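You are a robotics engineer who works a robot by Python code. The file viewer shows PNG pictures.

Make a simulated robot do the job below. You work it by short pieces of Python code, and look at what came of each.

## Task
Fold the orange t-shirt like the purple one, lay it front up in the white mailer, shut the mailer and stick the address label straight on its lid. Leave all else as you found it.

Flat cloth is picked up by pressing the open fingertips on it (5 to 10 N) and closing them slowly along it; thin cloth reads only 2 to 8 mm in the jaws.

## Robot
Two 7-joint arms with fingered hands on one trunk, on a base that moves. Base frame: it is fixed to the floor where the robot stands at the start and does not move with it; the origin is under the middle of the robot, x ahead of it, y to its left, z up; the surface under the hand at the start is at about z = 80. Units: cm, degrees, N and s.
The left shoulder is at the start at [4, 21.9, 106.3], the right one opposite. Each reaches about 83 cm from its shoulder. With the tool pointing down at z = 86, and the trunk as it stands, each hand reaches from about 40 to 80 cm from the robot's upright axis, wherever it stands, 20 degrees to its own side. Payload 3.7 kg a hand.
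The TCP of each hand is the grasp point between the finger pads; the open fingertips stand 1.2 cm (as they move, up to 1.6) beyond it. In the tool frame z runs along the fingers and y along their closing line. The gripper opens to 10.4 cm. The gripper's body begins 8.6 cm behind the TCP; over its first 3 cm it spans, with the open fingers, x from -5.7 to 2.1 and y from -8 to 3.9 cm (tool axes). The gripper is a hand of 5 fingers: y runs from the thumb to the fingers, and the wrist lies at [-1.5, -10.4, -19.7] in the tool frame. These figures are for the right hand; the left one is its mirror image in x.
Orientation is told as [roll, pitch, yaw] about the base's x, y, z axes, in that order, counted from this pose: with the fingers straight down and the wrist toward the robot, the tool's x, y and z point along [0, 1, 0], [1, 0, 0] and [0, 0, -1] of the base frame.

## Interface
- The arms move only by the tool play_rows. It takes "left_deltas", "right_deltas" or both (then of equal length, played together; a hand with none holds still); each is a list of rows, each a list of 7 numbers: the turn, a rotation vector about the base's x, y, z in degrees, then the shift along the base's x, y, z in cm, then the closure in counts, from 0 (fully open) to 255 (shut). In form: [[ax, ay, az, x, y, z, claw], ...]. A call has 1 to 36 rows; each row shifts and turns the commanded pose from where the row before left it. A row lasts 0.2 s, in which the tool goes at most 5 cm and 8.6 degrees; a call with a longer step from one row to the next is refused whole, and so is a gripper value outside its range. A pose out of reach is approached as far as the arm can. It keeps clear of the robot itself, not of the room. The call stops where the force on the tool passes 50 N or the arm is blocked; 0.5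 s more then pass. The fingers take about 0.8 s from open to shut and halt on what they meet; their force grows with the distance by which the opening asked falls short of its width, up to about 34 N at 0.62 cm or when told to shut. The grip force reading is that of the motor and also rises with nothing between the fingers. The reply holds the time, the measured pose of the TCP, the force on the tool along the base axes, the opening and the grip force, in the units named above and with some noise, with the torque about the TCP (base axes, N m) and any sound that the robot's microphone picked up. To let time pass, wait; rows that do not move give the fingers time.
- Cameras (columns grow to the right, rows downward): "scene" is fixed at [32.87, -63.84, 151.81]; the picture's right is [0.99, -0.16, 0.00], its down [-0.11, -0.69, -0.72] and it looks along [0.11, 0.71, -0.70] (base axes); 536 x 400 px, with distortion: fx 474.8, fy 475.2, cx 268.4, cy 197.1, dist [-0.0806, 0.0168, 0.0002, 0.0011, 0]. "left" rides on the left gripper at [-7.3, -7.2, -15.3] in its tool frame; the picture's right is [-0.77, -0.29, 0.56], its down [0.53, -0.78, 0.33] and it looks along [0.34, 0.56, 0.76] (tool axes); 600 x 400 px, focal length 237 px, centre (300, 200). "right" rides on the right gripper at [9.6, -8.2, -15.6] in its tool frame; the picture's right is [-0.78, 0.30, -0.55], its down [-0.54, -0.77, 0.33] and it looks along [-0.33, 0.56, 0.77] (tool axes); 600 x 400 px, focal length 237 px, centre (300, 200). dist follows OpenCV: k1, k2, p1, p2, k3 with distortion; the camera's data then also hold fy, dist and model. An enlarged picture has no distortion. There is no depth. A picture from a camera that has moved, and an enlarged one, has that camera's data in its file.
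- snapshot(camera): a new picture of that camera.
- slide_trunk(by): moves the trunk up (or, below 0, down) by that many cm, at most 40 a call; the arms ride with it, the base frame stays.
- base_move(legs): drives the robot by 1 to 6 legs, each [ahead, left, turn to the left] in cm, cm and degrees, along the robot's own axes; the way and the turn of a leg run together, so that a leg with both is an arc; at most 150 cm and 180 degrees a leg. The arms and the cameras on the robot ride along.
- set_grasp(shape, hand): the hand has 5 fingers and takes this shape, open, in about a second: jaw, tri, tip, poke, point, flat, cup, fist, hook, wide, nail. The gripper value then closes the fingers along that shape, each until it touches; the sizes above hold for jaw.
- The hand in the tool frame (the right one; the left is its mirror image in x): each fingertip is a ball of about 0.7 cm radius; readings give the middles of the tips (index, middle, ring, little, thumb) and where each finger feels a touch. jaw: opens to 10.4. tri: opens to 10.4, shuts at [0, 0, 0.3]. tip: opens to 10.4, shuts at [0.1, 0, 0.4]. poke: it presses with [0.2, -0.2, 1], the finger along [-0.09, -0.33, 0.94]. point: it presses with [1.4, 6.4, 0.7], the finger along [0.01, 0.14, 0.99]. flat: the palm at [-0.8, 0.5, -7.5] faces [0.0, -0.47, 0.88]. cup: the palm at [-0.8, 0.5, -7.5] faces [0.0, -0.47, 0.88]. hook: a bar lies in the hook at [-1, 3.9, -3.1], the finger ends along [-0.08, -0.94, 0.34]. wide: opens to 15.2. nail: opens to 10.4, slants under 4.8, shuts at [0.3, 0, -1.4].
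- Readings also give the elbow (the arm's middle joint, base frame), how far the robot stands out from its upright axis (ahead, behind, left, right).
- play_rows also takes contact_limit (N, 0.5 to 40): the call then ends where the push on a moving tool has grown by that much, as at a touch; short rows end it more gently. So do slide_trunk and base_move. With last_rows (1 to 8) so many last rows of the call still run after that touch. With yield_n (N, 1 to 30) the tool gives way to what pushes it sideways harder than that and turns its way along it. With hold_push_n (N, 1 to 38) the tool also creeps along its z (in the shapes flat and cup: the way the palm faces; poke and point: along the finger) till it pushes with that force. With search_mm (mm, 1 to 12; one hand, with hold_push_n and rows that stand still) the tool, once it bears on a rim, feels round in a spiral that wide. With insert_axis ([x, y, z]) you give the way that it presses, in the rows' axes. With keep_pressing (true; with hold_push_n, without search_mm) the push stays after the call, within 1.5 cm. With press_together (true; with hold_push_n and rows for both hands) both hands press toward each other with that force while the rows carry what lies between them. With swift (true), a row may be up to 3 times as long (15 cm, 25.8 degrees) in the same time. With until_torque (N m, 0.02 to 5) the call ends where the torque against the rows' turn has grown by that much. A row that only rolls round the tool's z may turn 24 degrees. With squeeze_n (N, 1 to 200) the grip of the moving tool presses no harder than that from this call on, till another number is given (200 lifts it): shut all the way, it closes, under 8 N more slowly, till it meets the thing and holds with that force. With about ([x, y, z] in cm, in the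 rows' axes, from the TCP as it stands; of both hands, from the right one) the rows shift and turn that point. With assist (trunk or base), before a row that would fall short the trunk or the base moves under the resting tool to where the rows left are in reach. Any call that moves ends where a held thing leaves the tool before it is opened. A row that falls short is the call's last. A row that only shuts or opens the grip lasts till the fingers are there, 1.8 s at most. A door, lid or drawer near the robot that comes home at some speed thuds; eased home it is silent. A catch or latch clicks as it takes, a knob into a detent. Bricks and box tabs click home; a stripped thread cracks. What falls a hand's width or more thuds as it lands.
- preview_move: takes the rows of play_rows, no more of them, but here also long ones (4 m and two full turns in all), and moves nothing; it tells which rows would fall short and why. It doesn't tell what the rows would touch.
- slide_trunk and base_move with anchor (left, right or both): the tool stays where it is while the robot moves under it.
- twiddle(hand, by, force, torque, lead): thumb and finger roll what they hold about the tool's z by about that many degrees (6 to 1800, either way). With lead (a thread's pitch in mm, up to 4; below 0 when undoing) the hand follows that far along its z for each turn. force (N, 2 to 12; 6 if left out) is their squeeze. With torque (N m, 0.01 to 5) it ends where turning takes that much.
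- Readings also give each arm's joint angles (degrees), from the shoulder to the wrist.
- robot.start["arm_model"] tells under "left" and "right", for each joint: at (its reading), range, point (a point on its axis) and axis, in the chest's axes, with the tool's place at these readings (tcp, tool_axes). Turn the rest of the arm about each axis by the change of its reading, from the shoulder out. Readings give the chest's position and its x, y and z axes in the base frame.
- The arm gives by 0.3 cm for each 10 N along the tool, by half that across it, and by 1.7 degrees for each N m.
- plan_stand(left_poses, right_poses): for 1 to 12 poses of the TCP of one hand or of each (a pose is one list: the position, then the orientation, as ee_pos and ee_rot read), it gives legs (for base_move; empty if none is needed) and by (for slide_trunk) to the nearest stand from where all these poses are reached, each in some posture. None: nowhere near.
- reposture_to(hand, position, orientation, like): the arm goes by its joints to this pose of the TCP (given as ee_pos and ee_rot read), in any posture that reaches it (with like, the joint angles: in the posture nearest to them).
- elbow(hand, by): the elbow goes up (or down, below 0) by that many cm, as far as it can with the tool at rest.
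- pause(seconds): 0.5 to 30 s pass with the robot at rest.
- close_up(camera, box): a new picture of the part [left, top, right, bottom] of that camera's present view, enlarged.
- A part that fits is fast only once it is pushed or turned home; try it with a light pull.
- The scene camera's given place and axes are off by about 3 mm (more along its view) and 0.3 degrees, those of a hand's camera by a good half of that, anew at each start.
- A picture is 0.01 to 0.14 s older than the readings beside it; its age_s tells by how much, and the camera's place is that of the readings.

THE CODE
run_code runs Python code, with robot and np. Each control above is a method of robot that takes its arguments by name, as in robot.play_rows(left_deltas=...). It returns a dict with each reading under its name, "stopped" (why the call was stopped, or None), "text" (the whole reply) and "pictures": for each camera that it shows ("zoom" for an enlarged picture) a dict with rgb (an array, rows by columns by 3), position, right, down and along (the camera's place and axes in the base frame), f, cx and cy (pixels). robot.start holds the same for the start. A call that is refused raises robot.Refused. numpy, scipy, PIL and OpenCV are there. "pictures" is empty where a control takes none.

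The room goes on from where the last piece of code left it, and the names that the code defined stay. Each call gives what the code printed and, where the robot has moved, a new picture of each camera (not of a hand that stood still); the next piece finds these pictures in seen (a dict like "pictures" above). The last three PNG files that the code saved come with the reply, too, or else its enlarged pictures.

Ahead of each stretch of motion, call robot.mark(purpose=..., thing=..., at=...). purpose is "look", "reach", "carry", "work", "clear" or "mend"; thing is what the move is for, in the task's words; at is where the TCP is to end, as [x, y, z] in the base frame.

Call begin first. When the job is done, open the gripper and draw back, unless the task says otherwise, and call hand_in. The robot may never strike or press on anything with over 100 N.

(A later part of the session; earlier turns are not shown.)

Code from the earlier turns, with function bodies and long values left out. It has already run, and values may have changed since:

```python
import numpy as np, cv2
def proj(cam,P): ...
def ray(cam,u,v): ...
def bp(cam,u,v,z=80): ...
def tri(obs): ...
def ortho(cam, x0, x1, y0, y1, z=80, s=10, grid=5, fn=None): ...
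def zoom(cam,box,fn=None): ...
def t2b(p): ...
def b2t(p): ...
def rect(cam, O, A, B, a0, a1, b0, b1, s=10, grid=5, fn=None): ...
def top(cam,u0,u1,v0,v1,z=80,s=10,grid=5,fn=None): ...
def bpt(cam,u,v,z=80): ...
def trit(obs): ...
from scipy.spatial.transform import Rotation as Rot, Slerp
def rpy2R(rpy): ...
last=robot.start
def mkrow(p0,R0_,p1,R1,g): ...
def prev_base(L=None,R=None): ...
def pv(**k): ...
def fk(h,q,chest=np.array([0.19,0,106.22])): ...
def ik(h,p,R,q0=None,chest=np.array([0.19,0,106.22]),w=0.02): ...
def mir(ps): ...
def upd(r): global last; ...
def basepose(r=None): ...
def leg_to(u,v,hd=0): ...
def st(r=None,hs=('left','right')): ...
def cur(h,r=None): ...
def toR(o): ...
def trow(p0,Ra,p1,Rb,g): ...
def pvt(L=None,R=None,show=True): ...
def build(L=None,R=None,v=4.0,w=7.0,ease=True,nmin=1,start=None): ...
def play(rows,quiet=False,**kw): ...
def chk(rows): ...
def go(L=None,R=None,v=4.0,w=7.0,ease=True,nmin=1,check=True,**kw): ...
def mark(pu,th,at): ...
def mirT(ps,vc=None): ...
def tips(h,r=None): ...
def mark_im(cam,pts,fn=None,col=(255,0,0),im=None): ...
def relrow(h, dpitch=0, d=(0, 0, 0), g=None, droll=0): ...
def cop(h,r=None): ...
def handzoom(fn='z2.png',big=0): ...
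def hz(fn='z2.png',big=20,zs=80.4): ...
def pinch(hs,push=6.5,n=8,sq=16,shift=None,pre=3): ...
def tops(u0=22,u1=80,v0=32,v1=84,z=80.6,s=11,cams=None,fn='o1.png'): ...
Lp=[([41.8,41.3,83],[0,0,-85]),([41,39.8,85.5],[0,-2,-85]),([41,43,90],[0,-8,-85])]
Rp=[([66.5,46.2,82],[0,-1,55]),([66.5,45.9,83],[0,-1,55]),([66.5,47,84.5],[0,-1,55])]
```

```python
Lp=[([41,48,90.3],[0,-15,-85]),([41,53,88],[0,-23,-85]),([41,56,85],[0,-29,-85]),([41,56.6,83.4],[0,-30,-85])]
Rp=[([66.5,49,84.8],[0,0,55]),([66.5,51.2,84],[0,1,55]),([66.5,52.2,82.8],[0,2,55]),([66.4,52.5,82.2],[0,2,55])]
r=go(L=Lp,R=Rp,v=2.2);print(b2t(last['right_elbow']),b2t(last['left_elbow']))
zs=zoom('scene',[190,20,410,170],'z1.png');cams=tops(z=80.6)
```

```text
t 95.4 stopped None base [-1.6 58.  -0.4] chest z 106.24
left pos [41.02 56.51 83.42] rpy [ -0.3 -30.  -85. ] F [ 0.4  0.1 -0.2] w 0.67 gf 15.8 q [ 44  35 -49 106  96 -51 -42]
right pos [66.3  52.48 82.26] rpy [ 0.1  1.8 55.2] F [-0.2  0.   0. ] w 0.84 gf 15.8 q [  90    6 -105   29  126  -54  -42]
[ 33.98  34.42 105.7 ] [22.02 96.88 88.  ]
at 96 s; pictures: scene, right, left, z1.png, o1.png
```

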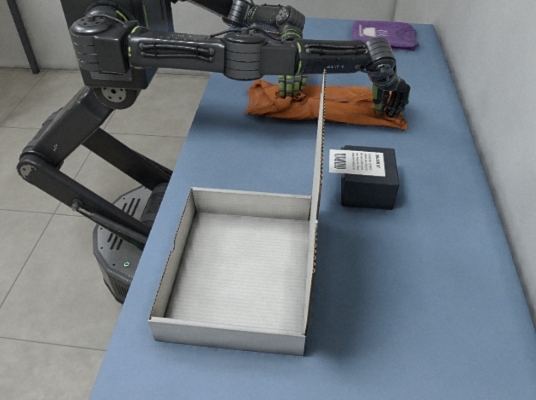

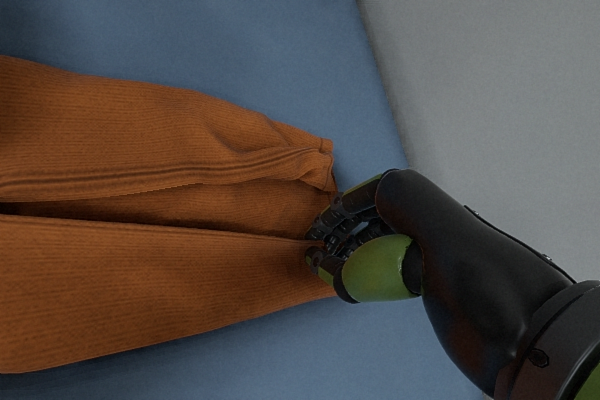

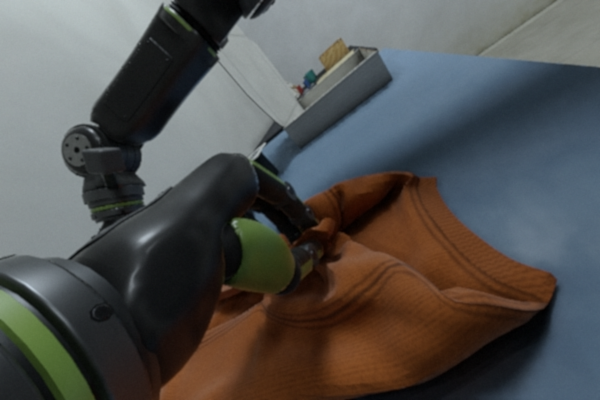

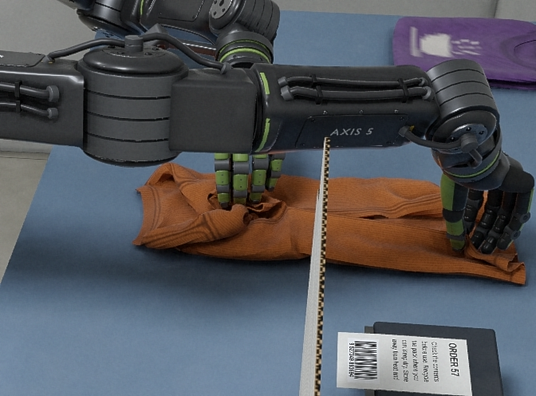

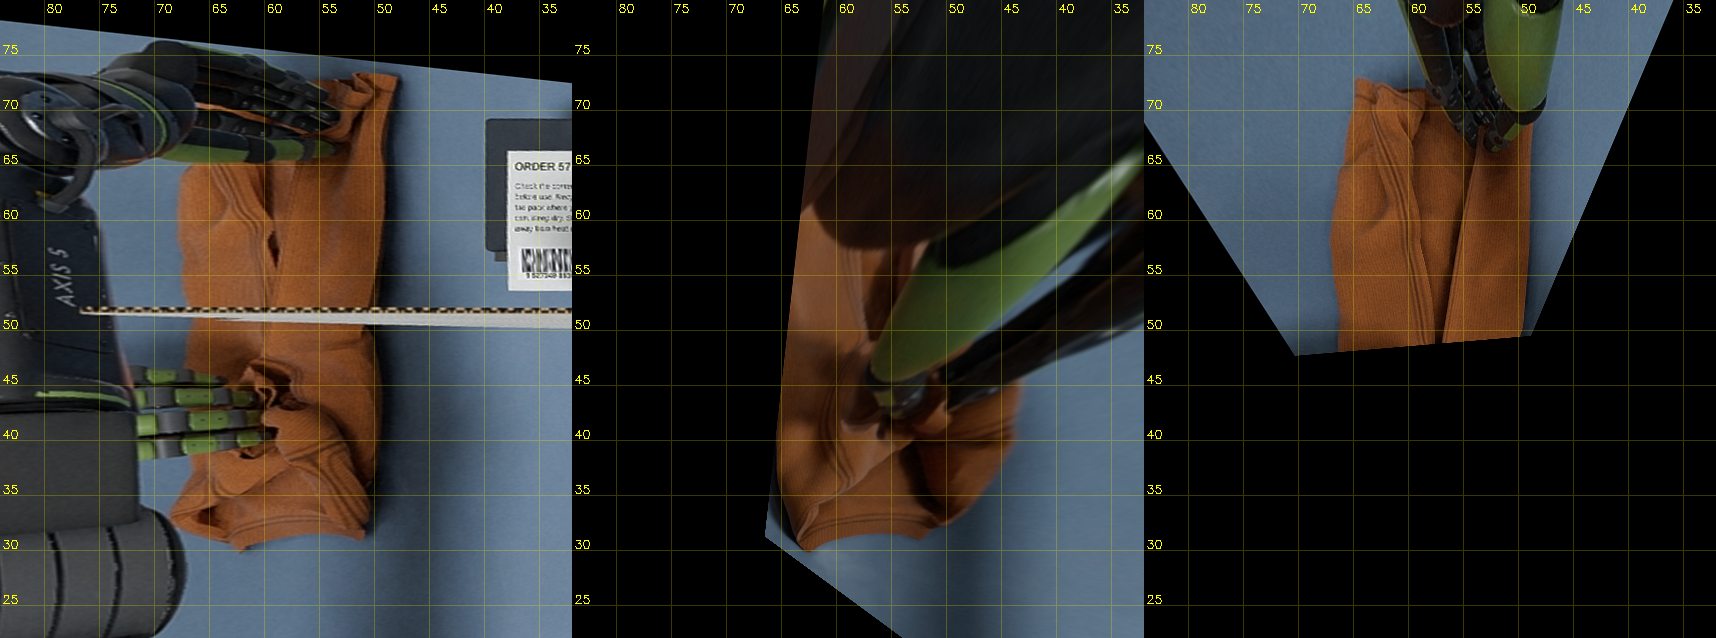

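```python
mark('clear','orange t-shirt',[40,68,92])
r=go(L=[([41,56.2,83.0],[0,-29,-85],215),([41,56.8,84],[0,-24,-85],155)],R=[([66.3,52.9,81.9],[0,2,55],220),([66.2,53.9,82.1],[0,2,55],170)],v=0.6,nmin=4,ease=False)
r=go(L=[([41,58,88],[0,-16,-83],155),([40,68,95],[0,-4,-65],150)],R=[([65.5,53.5,86.5],[0,0,55],170),([50,45,97],[0,-2,55],150)])
print(b2t(last['right_elbow']),b2t(last['left_elbow']))
zs=zoom('scene',[190,20,410,170],'z1.png');cams=tops(z=80.8)
```

```text
t 96.8 stopped None base [-1.6 58.  -0.4] chest z 106.24
left pos [40.91 56.77 83.98] rpy [  0.2 -24.2 -85.3] F [ 0.2  0.1 -0.4] w 4.01 gf 0.1 q [ 49  35 -52 107  92 -55 -34]
right pos [66.2  53.93 82.09] rpy [-0.2  2.3 54.7] F [-0.1 -0.1  0.2] w 3.44 gf 0.0 q [  90    4 -105   28  124  -54  -40]
t 99.5 stopped None base [-1.6 58.  -0.4] chest z 106.24
left pos [40.05 68.02 95.04] rpy [  0.1  -4.3 -64.8] F [-0.1 -0.1 -0.1] w 4.18 gf 0.1 q [ 70  48 -50 119  89 -77   2]
right pos [50.06 44.94 97.04] rpy [ 0.1 -2.  55.3] F [ 0.2  0.1 -0.1] w 4.24 gf 0.1 q [ 122   44 -116   96  120  -47  -13]
[ 23.16  15.17 118.19] [ 24.12 102.21 100.1 ]
at 100 s; pictures: scene, right, left, z1.png, o1.png
```

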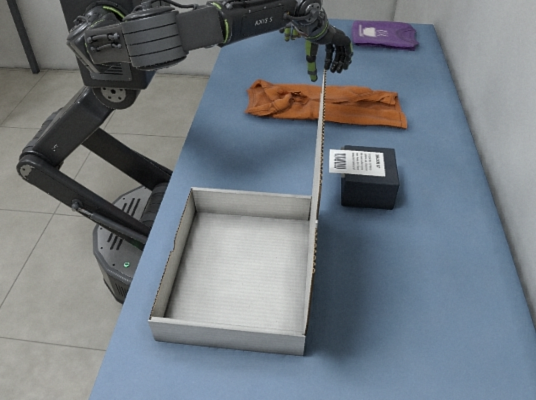

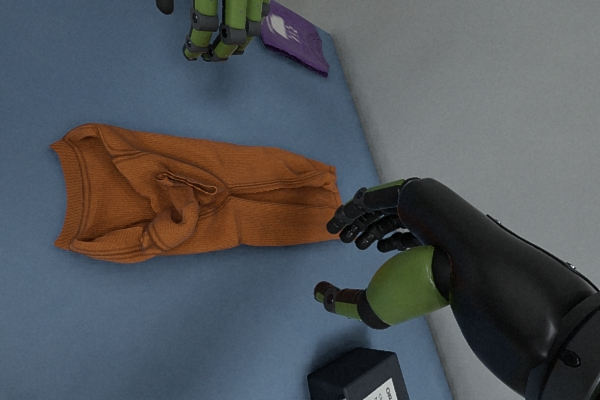

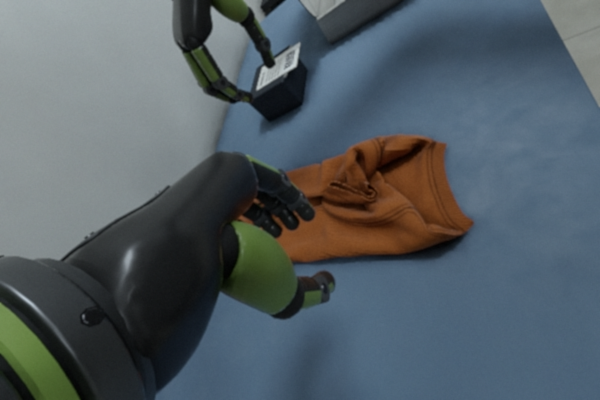

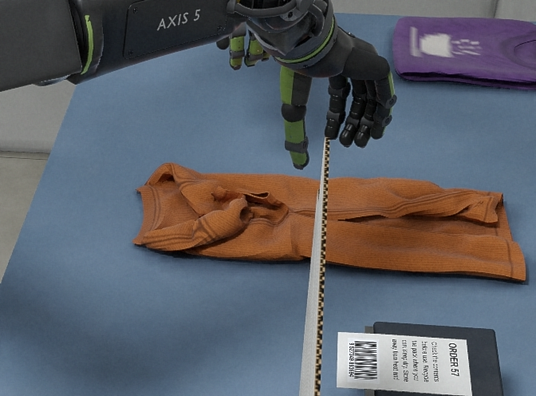

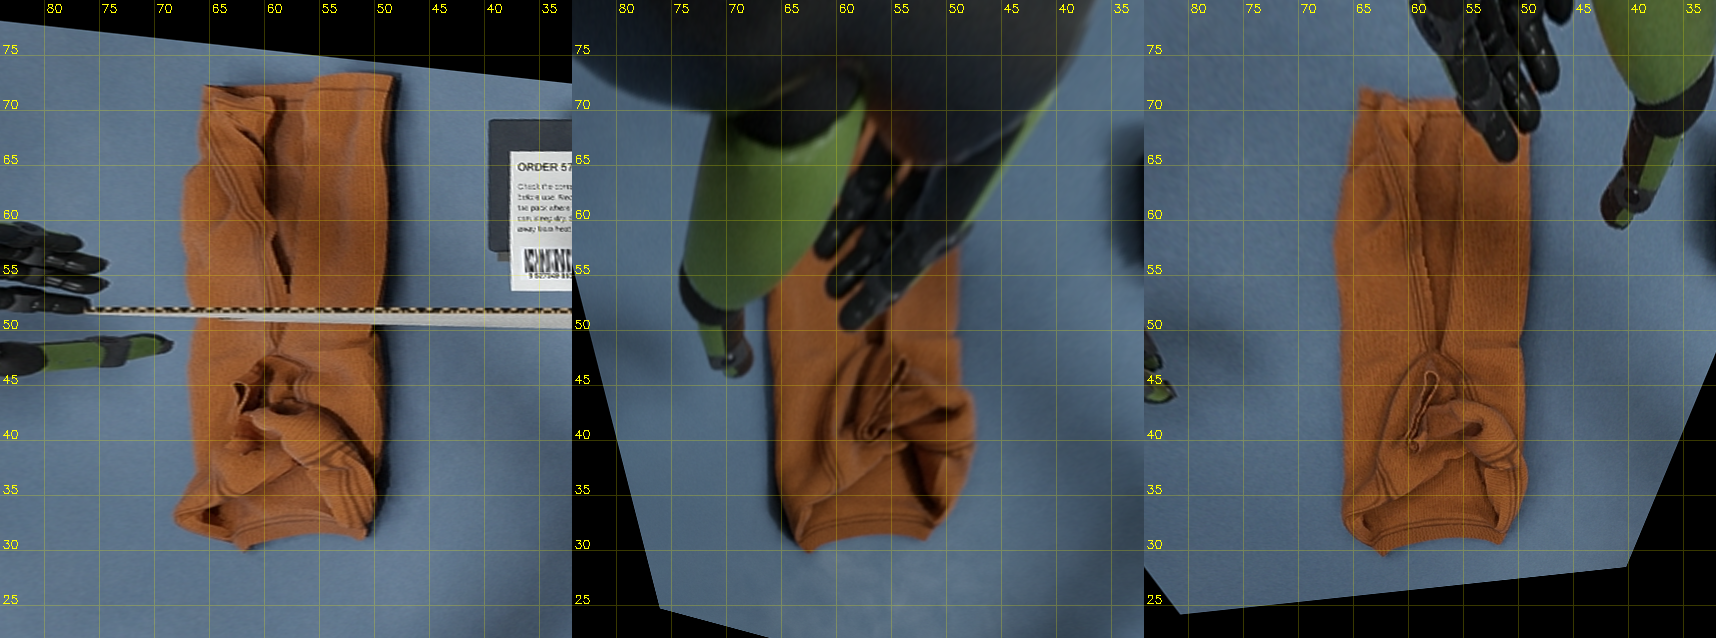

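```python
z1=zoom('right',[35,105,245,285],'z1.png')
z2=zoom('left',[320,110,490,280],'z2.png')
for y0,y1,p1 in ((45,35,0),(50,35,-8),(55,40,-10),(40,30,0)):
    Lp=[([33,64,88],[0,0,-y0]),([33,63.8,81],[0,0,-y0]),([38,63.8,93],[0,-5,-y0]),([51,63.8,100],[0,-5,-y0]),([64,63.8,93],[0,p1,-y1]),([70.5,63.8,83],[0,p1,-y1])]
    Rp=[([33,51,88],[0,0,y0]),([33,51.3,81],[0,0,y0]),([38,51.3,93],[0,-5,y0]),([51,51.3,100],[0,-5,y0]),([64,51.3,93],[0,p1,y1]),([70.5,51.3,83],[0,p1,y1])]
    print(y0,y1,p1);pvt(L=Lp,R=Rp)
```

```text
45 35 0
every row is in reach
--
50 35 -8
every row is in reach
--
55 40 -10
every row is in reach
--
40 30 0
every row is in reach
--
at 100 s; pictures: scene, z1.png, z2.png
```

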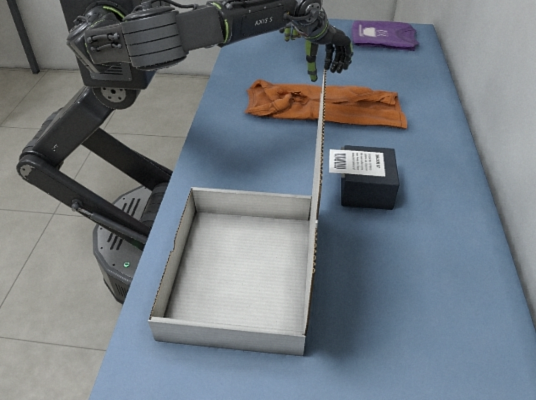

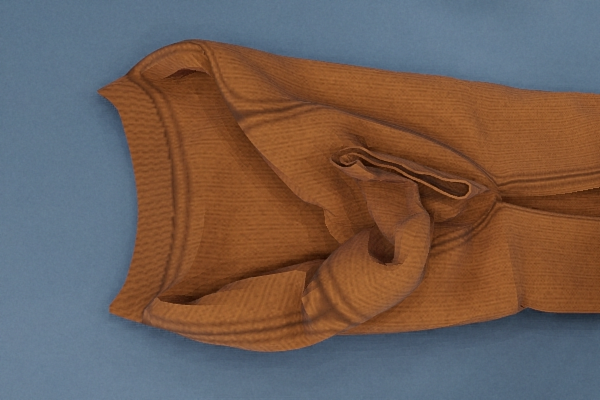

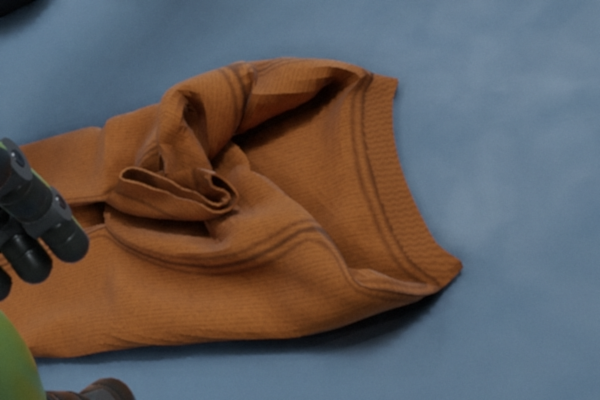

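```python
mark('reach','orange t-shirt shoulders',[32.7,51.3,81])
Lp=[([35,65,90],[0,-2,-48],160),([32.6,63.8,85],[0,-1,-40],165)]
Rp=[([38,49,91],[0,-2,46],160),([32.8,51.0,85],[0,-1,40],165)]
r=go(L=Lp,R=Rp);print(b2t(last['right_elbow']),b2t(last['left_elbow']))
_=hz(big=30);print(tips('left'),tips('right'))
```

```text
t 101.7 stopped None base [-1.6 58.  -0.4] chest z 106.26
left pos [32.6  63.81 84.97] rpy [  0.   -0.8 -40.2] F [ 0.   0.2 -0.1] w 3.7 gf 0.1 q [ 61  42 -64 141  51 -85  49]
right pos [32.75 50.98 84.93] rpy [ 0.1 -1.4 40. ] F [ 0.1 -0.2  0.5] w 3.7 gf 0.0 q [ 116   42 -123  141   50  -49   76]
[ 24.79  15.91 116.32] [24.7  99.68 95.09]
[[34.14 61.82 84.62]
 [35.36 62.92 84.61]
 [36.35 64.19 85.  ]
 [37.56 65.23 86.17]
 [30.58 65.51 84.62]] [[34.34 53.06 84.58]
 [35.33 51.81 84.55]
 [36.51 50.58 84.95]
 [37.7  49.41 86.17]
 [30.63 49.26 84.63]]
at 102 s; pictures: scene, right, left, z2.png
```

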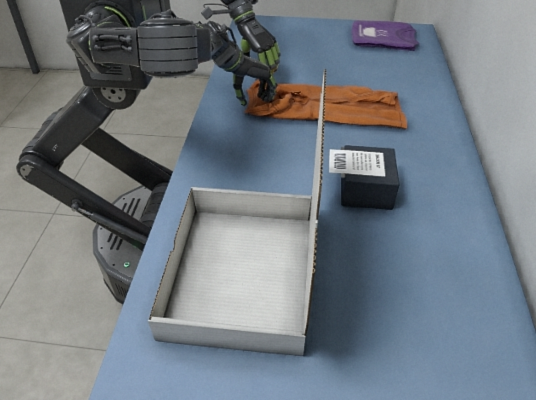

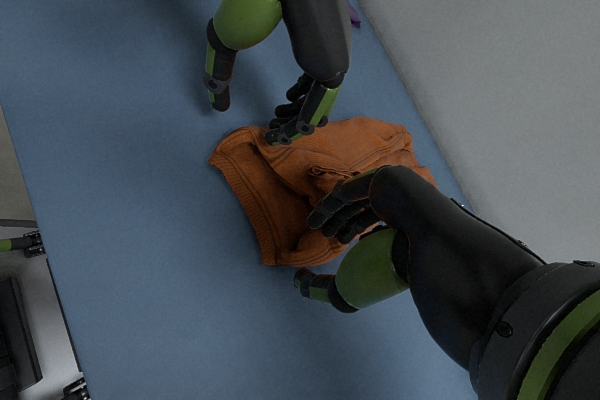

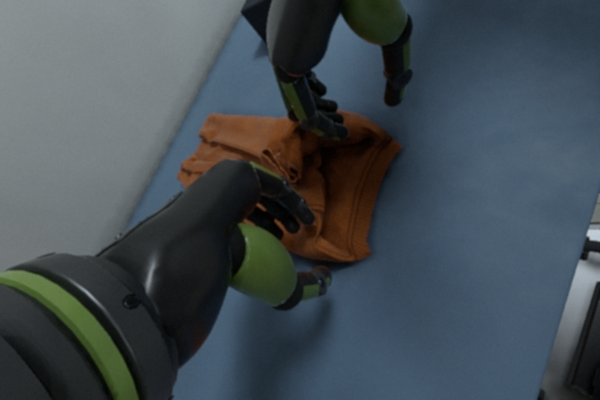

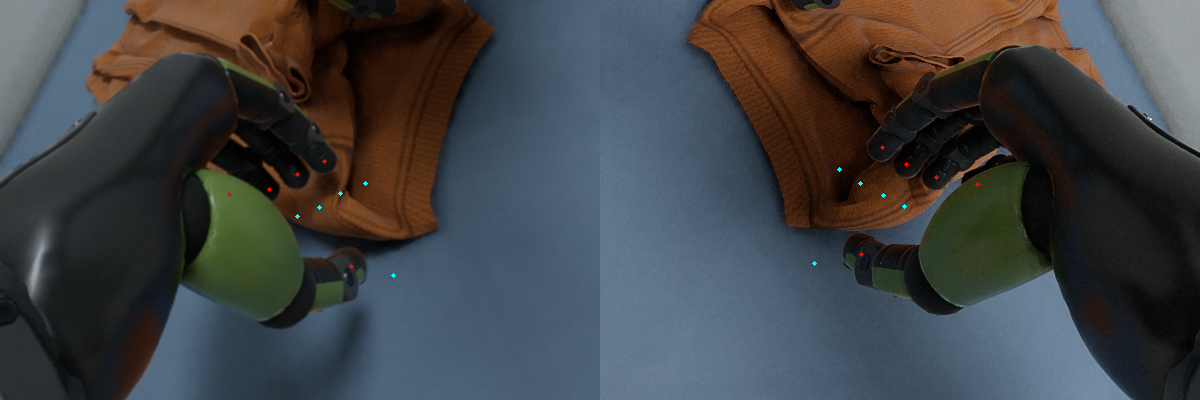

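```python
r=go(L=[([33.6,63.3,83],[0,-1,-40],165),([33.7,63.2,81.1],[0,-1.2,-40],165)],R=[([33.8,51.5,83],[0,-1,40],165),([33.9,51.6,81.3],[0,-1.2,40],165)],v=1.3,contact_limit=4)
r=pinch(['left','right'],shift={'left':(0,-0.4,0),'right':(0,0.4,0)})
_=hz(big=10)
```

```text
t 103.9 stopped None base [-1.6 58.  -0.4] chest z 106.34
left pos [33.7  63.17 81.22] rpy [ -0.   -0.9 -39.7] F [-0.6  0.3  2.4] w 3.7 gf 0.0 q [ 56  42 -68 138  43 -81  47]
right pos [33.89 51.65 81.34] rpy [-0.2 -1.  40. ] F [-0.1 -0.1  0.7] w 3.72 gf 0.1 q [ 109   39 -124  138   42  -49   79]
t 105.0 stopped None base [-1.6 58.  -0.4] chest z 106.34
left pos [33.67 63.11 81.14] rpy [  0.1  -1.3 -39.7] F [-0.5  1.   5.5] w 3.7 gf 0.1 q [ 56  42 -68 138  43 -80  47]
right pos [33.96 51.64 81.11] rpy [-0.3 -1.3 40. ] F [ 0.5 -0.2  5.7] w 3.74 gf 0.0 q [ 108   39 -124  137   41  -49   79]
left (array([0.59, 3.31]), array([ 0.5, -0.9, -5.5]), array([-17.3,   3.8,  -2.9]))
right (array([-1.43,  1.94]), array([-0.5,  0.4, -5.7]), array([-11.4,  -8.6,   0.9]))
t 108.3 stopped None base [-1.6 58.  -0.4] chest z 106.34
left pos [33.78 62.75 80.99] rpy [  0.1  -1.4 -39.7] F [0.5 0.7 7.9] w 1.23 gf 17.1 q [ 56  41 -68 137  42 -80  47]
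right pos [33.91 52.06 81.03] rpy [-0.3 -1.3 40. ] F [ 0.9 -0.3  6.5] w 0.91 gf 16.0 q [ 108   38 -124  137   41  -50   80]
left [[-0.63, 1.03, 0.35], [1.12, 1.25, 0.18], [2.79, 1.02, 0.1], [4.25, 1.1, -1.22], [-0.12, -0.53, -0.06]]
right [[0.44, 1.01, 0.27], [-1.11, 0.99, 0.16], [-2.8, 0.8, 0.01], [-4.25, 1.07, -1.21], [0.18, -0.41, 0.03]]
at 109 s; pictures: scene, right, left, z2.png
```

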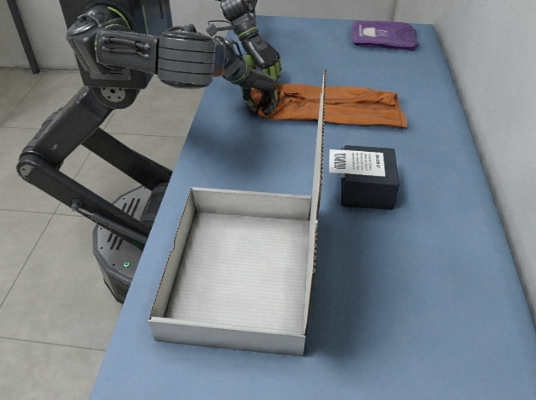

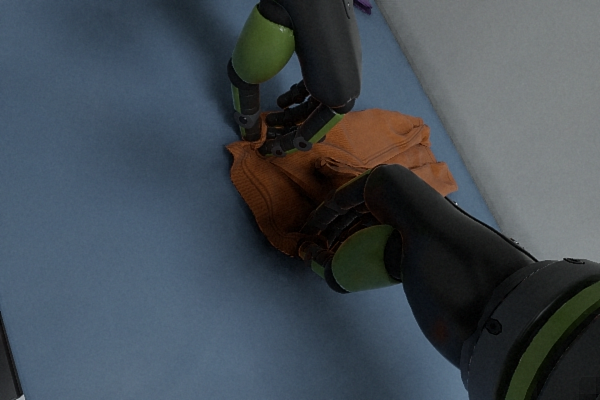

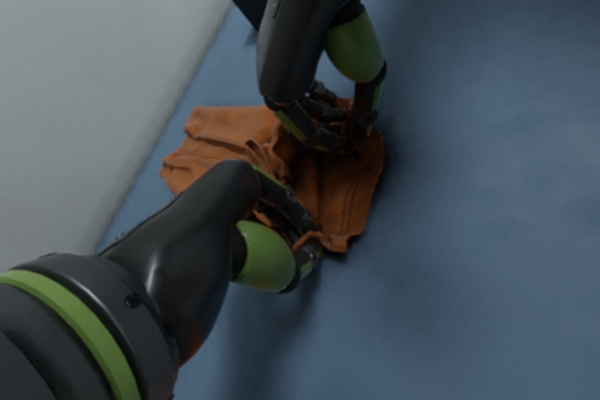

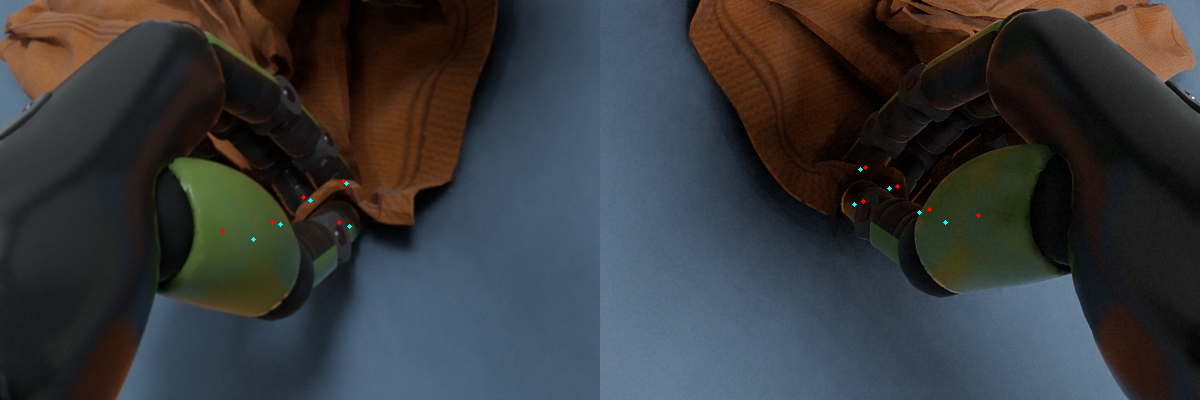

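```python
mark('work','orange t-shirt, fold in half',[64,52,84])
Lp=[([34,62.9,84],[0,-2,-40]),([35.5,63.1,91],[0,-4,-40]),([39.5,63.2,97.5],[0,-4,-39]),([44,63.2,99],[0,-2,-38])]
Rp=[([34.1,51.9,84],[0,-2,40]),([35.6,51.7,91],[0,-4,40]),([39.6,51.6,97.5],[0,-4,39]),([44.1,51.6,99],[0,-2,38])]
r=go(L=Lp,R=Rp,v=2.8)
zs=zoom('scene',[190,10,410,160],'z1.png');cams=tops(z=80.6)
```

```text
t 111.4 stopped None base [-1.6 58.  -0.4] chest z 106.24
left pos [43.9  63.22 98.67] rpy [ -0.1  -1.7 -38. ] F [-0.6 -0.1 -0.1] w 0.87 gf 16.4 q [ 80  33 -54 114  70 -91  35]
right pos [44.05 51.61 98.7 ] rpy [ 0.3 -1.6 37.9] F [-0.1 -0.2 -0.1] w 0.53 gf 15.7 q [ 130   38 -116  114   96  -47   39]
at 112 s; pictures: scene, right, left, z1.png, o1.png
```

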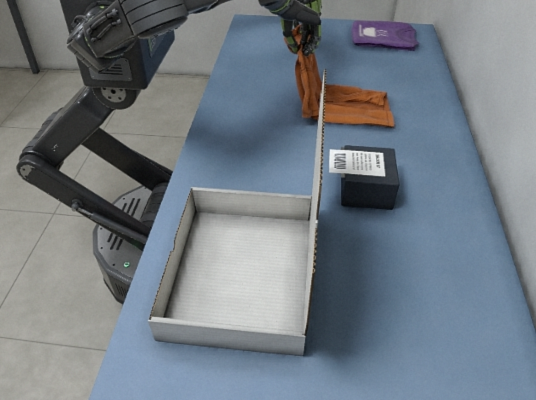

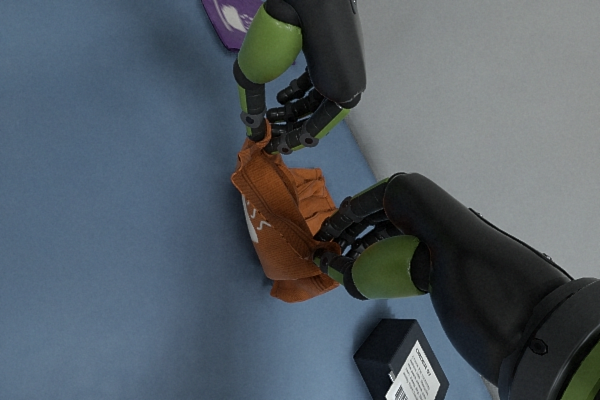

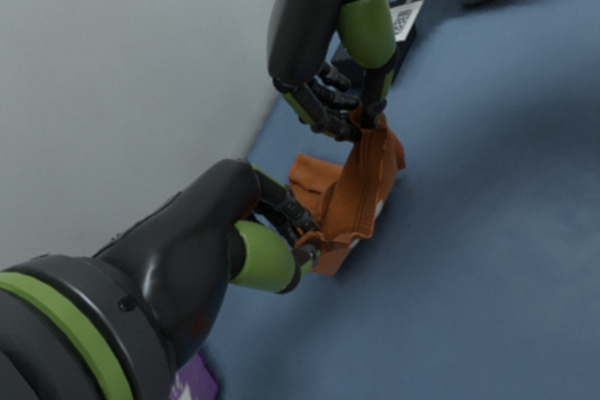

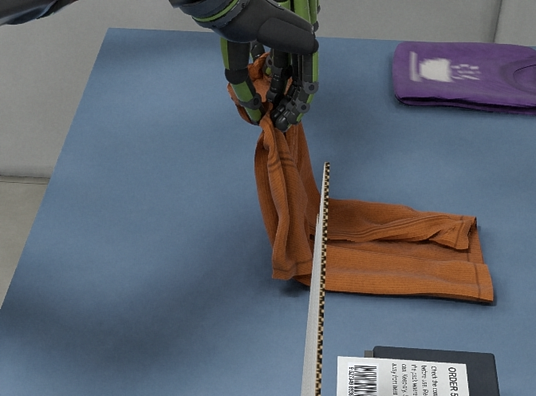

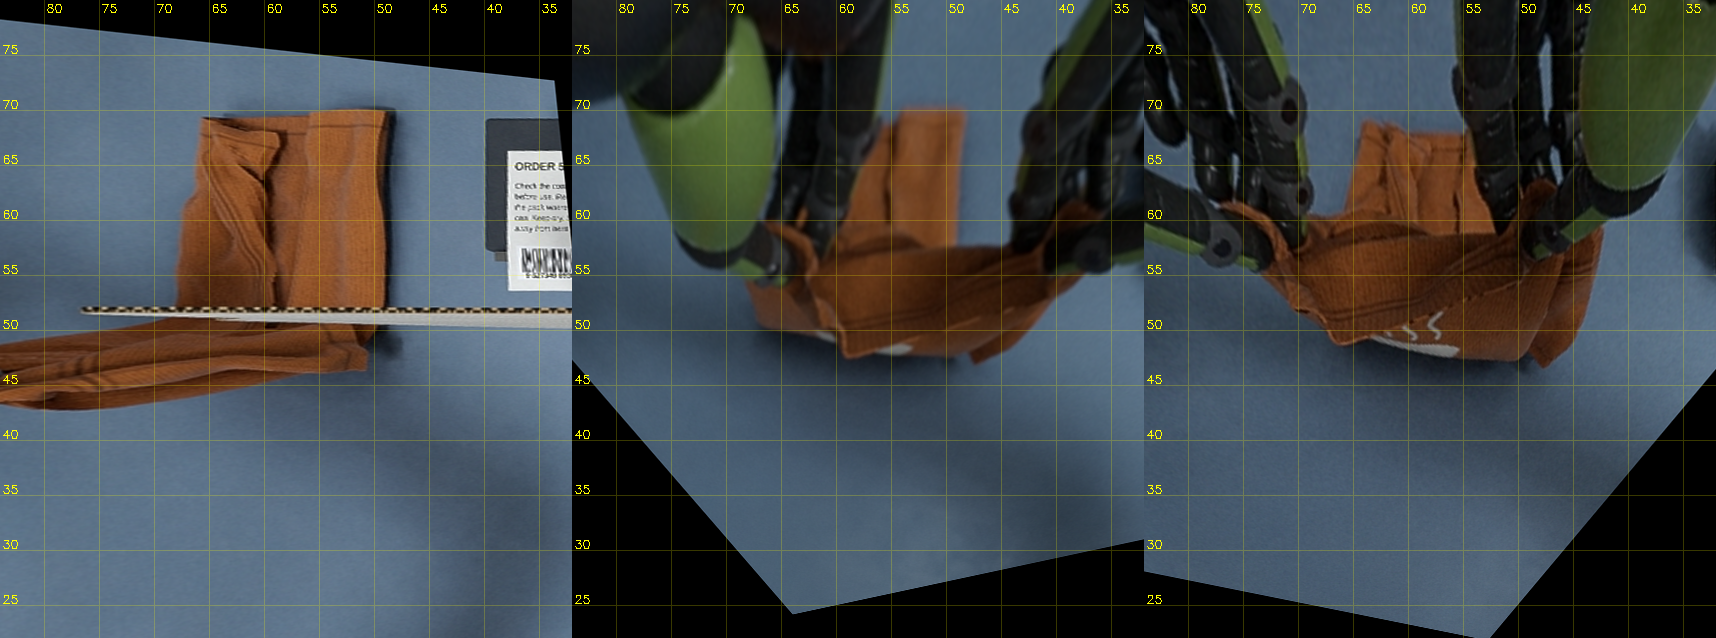

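```python
z1=zoom('scene',[280,35,360,135],'z1.png')
z2=zoom('right',[215,130,365,320],'z2.png')
z3=zoom('left',[270,100,420,290],'z3.png')
```

```text
at 112 s; pictures: z1.png, z2.png, z3.png
```

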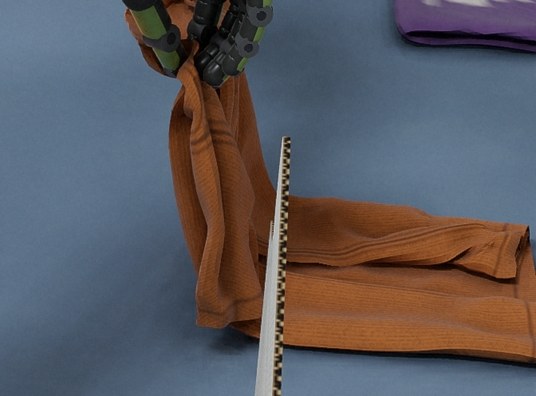

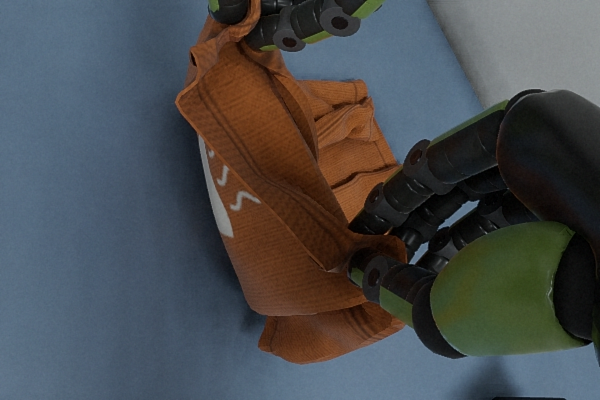

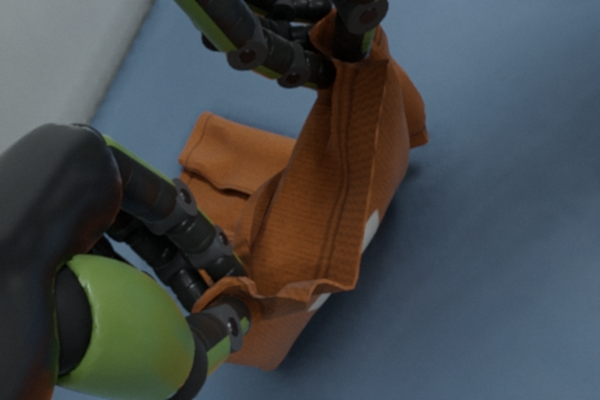

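```python
def RV(a,rpy): return Rot.from_rotvec([0,np.radians(a),0])*rpy2R(rpy)
Lp=[([48,66.5,100],RV(0,[0,0,-38])),([54,68,98.3],RV(0,[0,0,-37])),([60.5,67.3,94],RV(2,[0,0,-36])),([65,65,89],RV(4,[0,0,-35])),([67,63.3,85.3],RV(6,[0,0,-35]))]
Rp=[([48,55,100.5],RV(0,[0,0,38])),([54,56.5,99.3],RV(0,[0,0,37])),([60.5,55.8,95],RV(2,[0,0,36])),([65,53.4,89.4],RV(4,[0,0,35])),([67,51.7,85.3],RV(6,[0,0,35]))]
r=go(L=Lp,R=Rp,v=2.4)
zs=zoom('scene',[290,40,430,145],'z1.png');cams=tops(z=81.5,u0=40,u1=80,v0=38,v1=76,s=15)
```

```text
t 116.2 stopped None base [-1.6 58.  -0.4] chest z 106.26
left pos [67.07 63.36 85.27] rpy [ -3.4   4.7 -35.4] F [-0.  -0.3  0. ] w 0.87 gf 16.3 q [ 80   6 -57  36  68 -68 -11]
right pos [67.15 51.69 85.22] rpy [ 3.2  4.8 35.2] F [ 0.1 -0.3  0.3] w 0.53 gf 16.0 q [  94    8 -104   34  112  -54  -12]
at 116 s; pictures: scene, right, left, z1.png, o1.png
```

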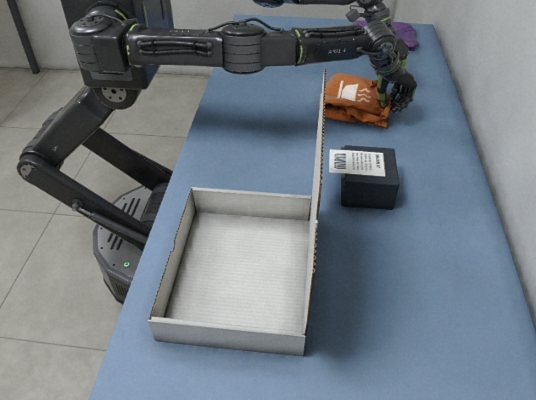

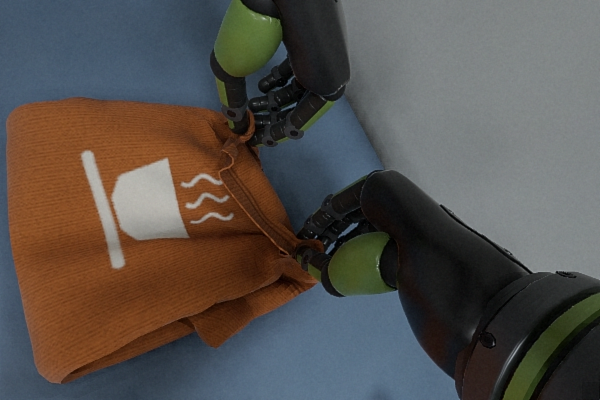

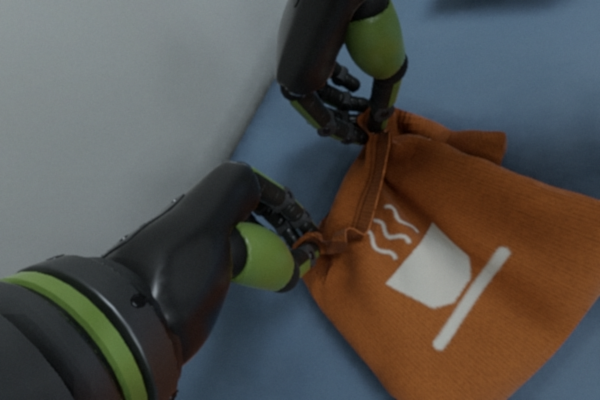

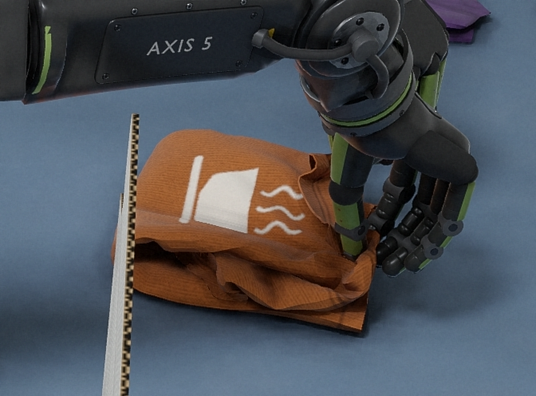

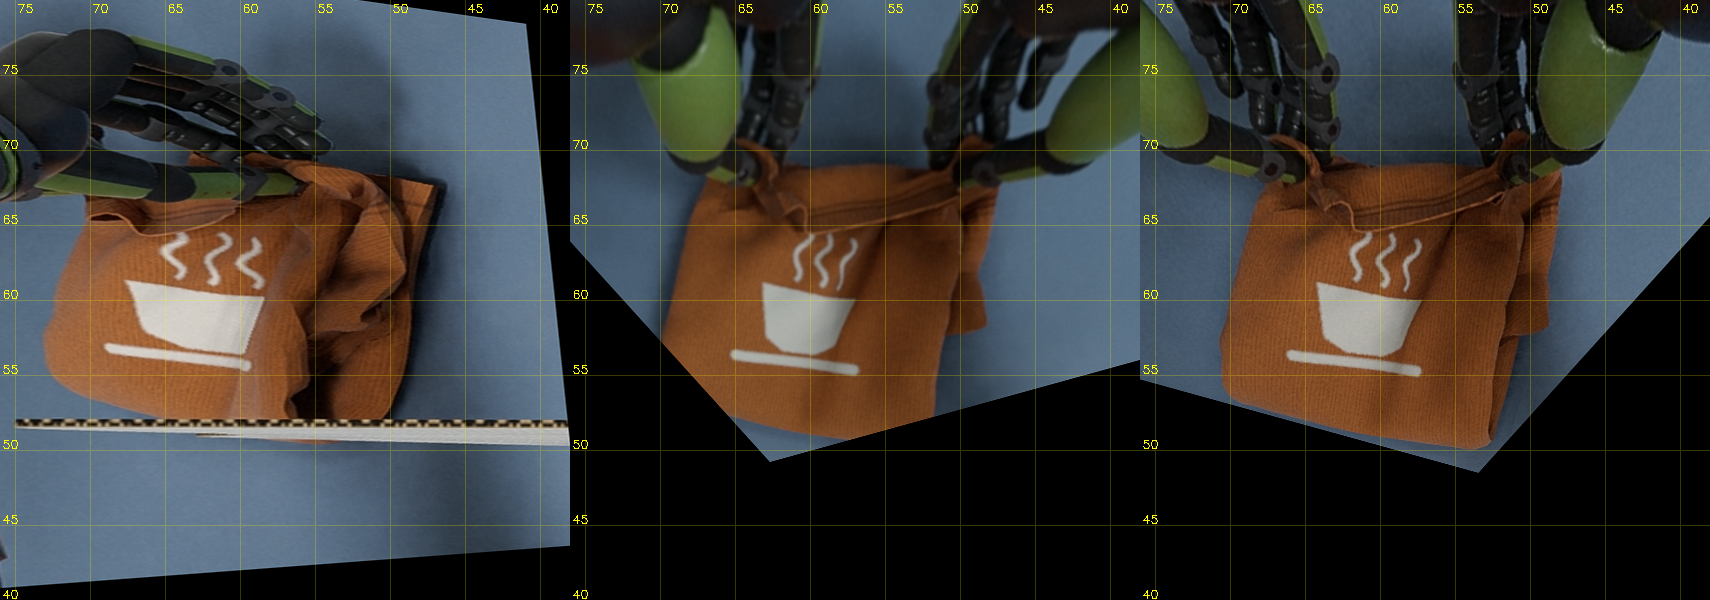

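```python
Lp=[([65.3,63.8,87.5],RV(8,[0,0,-37])),([64.3,63.9,86.3],RV(14,[0,0,-40])),([65,63.7,83.6],RV(16,[0,0,-42]))]
Rp=[([64.2,52.2,87.5],RV(8,[0,0,34])),([62.7,52.3,86.3],RV(14,[0,0,32])),([63.2,52.0,83.6],RV(16,[0,0,30]))]
r=go(L=Lp,R=Rp,v=1.6)
zs=zoom('scene',[290,40,430,145],'z1.png');cams=tops(z=82.5,u0=40,u1=80,v0=38,v1=76,s=15)
```

```text
NOT MOVED: left hand would fall short: row 7 (row 7: the arm is stretched; short by 0.5 cm and 0.0 degrees; no clear posture reaches the last pose from here; it does with the base 10.0 cm ahead and 0.0 to the left; it does with the tool turned by [-3.0, -15.0, 0.0] degrees about the base axes; with assist the robot looks for a place from which the rows are in reach)
Traceback (most recent call last):
  File "code58", line 4, in <module>
    r=go(L=Lp,R=Rp,v=1.6)
  File "code14", line 64, in go
    if not ok: print('NOT MOVED:',t);raise RuntimeError('preview')
                                     ^^^^^^^^^^^^^^^^^^^^^^^^^^^^^
RuntimeError: preview
at 116 s; pictures: scene
```

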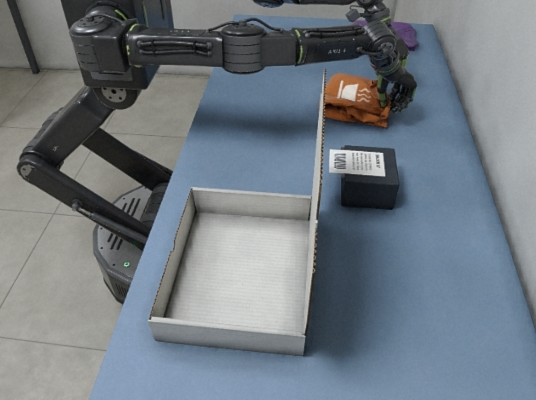

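```python
Lp=[([65.3,63.8,87.5],RV(7,[0,0,-36])),([64.3,63.9,86.3],RV(10,[0,0,-38])),([64.8,63.7,83.6],RV(11,[0,0,-38]))]
Rp=[([64.2,52.2,87.5],RV(8,[0,0,34])),([62.7,52.3,86.3],RV(13,[0,0,32])),([63.1,52.0,83.6],RV(15,[0,0,31]))]
r=go(L=Lp,R=Rp,v=1.6)
zs=zoom('scene',[290,40,430,145],'z1.png');cams=tops(z=82.5,u0=40,u1=80,v0=38,v1=76,s=15)
```

```text
t 118.1 stopped None base [-1.6 58.  -0.4] chest z 106.46
left pos [64.78 63.7  83.63] rpy [ -7.    8.8 -38.4] F [0.  0.2 0.5] w 0.87 gf 15.3 q [ 78   6 -56  36  70 -73 -13]
right pos [63.04 52.05 83.7 ] rpy [ 8.1 12.9 32.1] F [ 0.5 -0.7  1.2] w 0.53 gf 16.2 q [  94   10 -107   41  113  -59   -2]
at 118 s; pictures: scene, right, left, z1.png, o1.png
```

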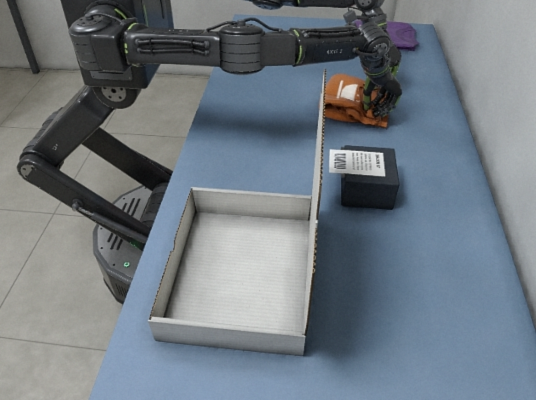

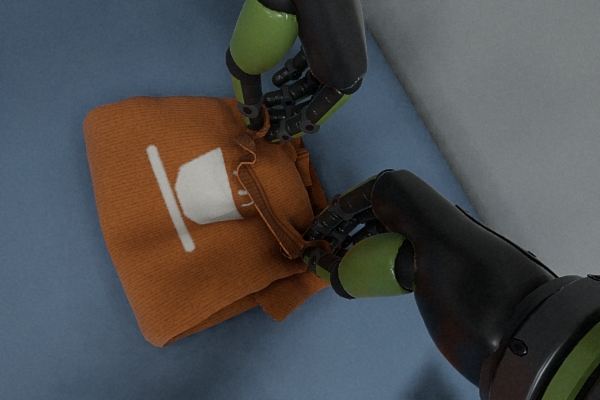

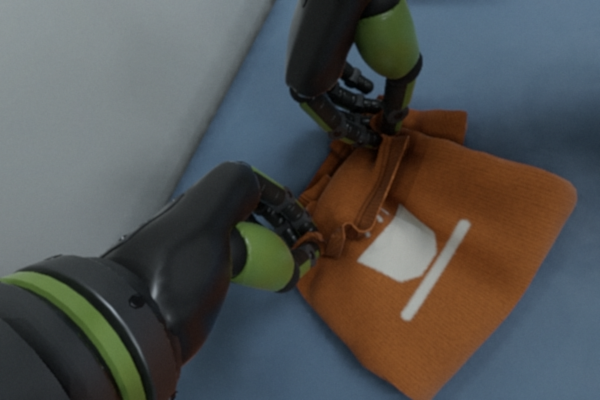

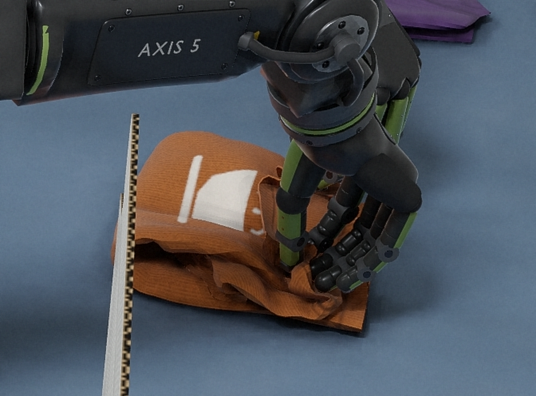

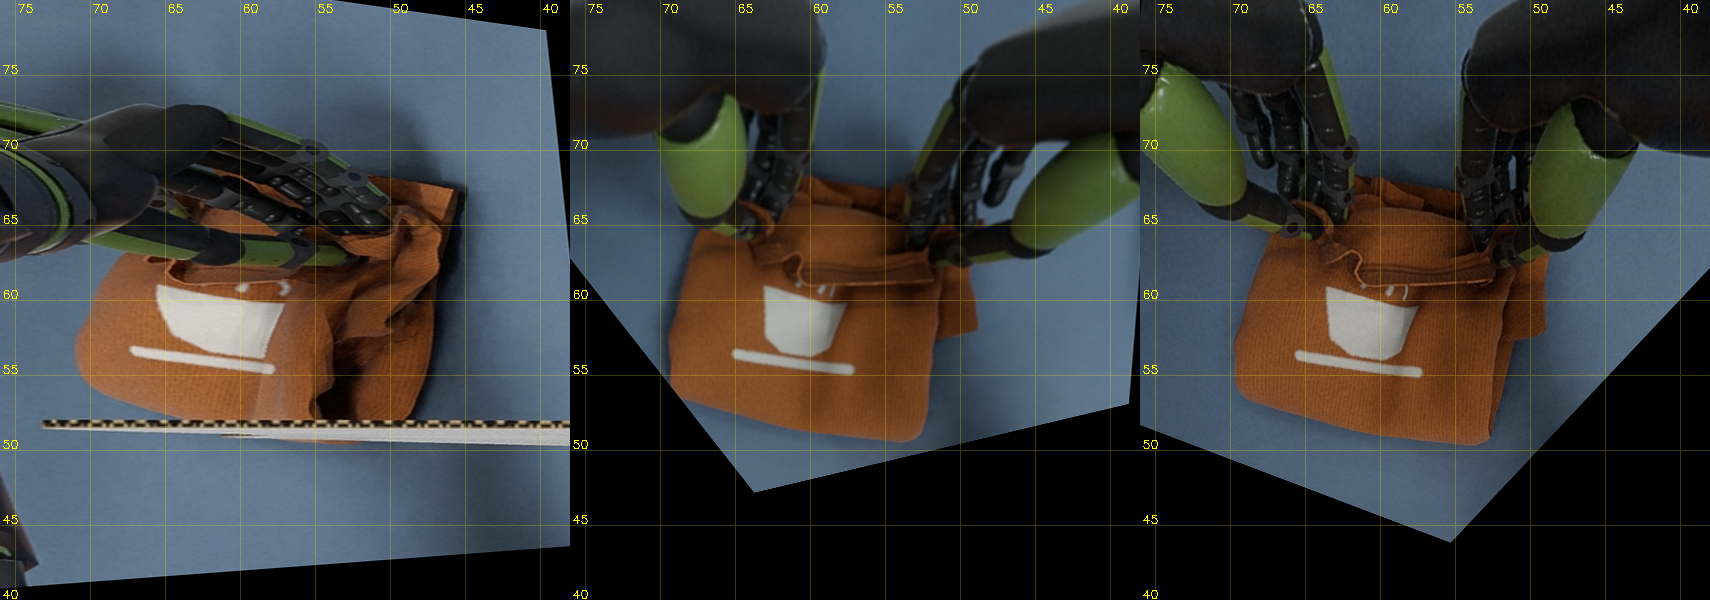

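```python
mark('mend','orange t-shirt, fold in half',[62,52.4,85])
Lp=[([63,64.5,89.5],RV(7,[0,0,-40])),([57,66,96.5],RV(3,[0,0,-44])),([50.3,67.3,98.5],RV(0,[0,0,-47]))]
Rp=[([61,53,89.5],RV(9,[0,0,30])),([54.8,54.6,97],RV(3,[0,0,29])),([48.1,56,99],RV(0,[0,0,28]))]
r=go(L=Lp,R=Rp,v=2.8)
zs=zoom('scene',[280,25,420,135],'z1.png');cams=tops(z=80.8,u0=40,u1=80,v0=38,v1=76,s=15)
```

```text
t 120.5 stopped None base [-1.6 58.  -0.4] chest z 106.26
left pos [50.23 67.36 98.5 ] rpy [  0.    0.1 -47. ] F [ 0.1 -0.2 -0.3] w 0.65 gf 15.6 q [ 79  33 -51  97  76 -88  10]
right pos [48.07 55.94 98.95] rpy [ 0.   0.1 27.6] F [ 0.2 -0.6  0.2] w 0.51 gf 15.9 q [ 130   24 -117  102   95  -49   51]
at 121 s; pictures: scene, right, left, z1.png, o1.png
```

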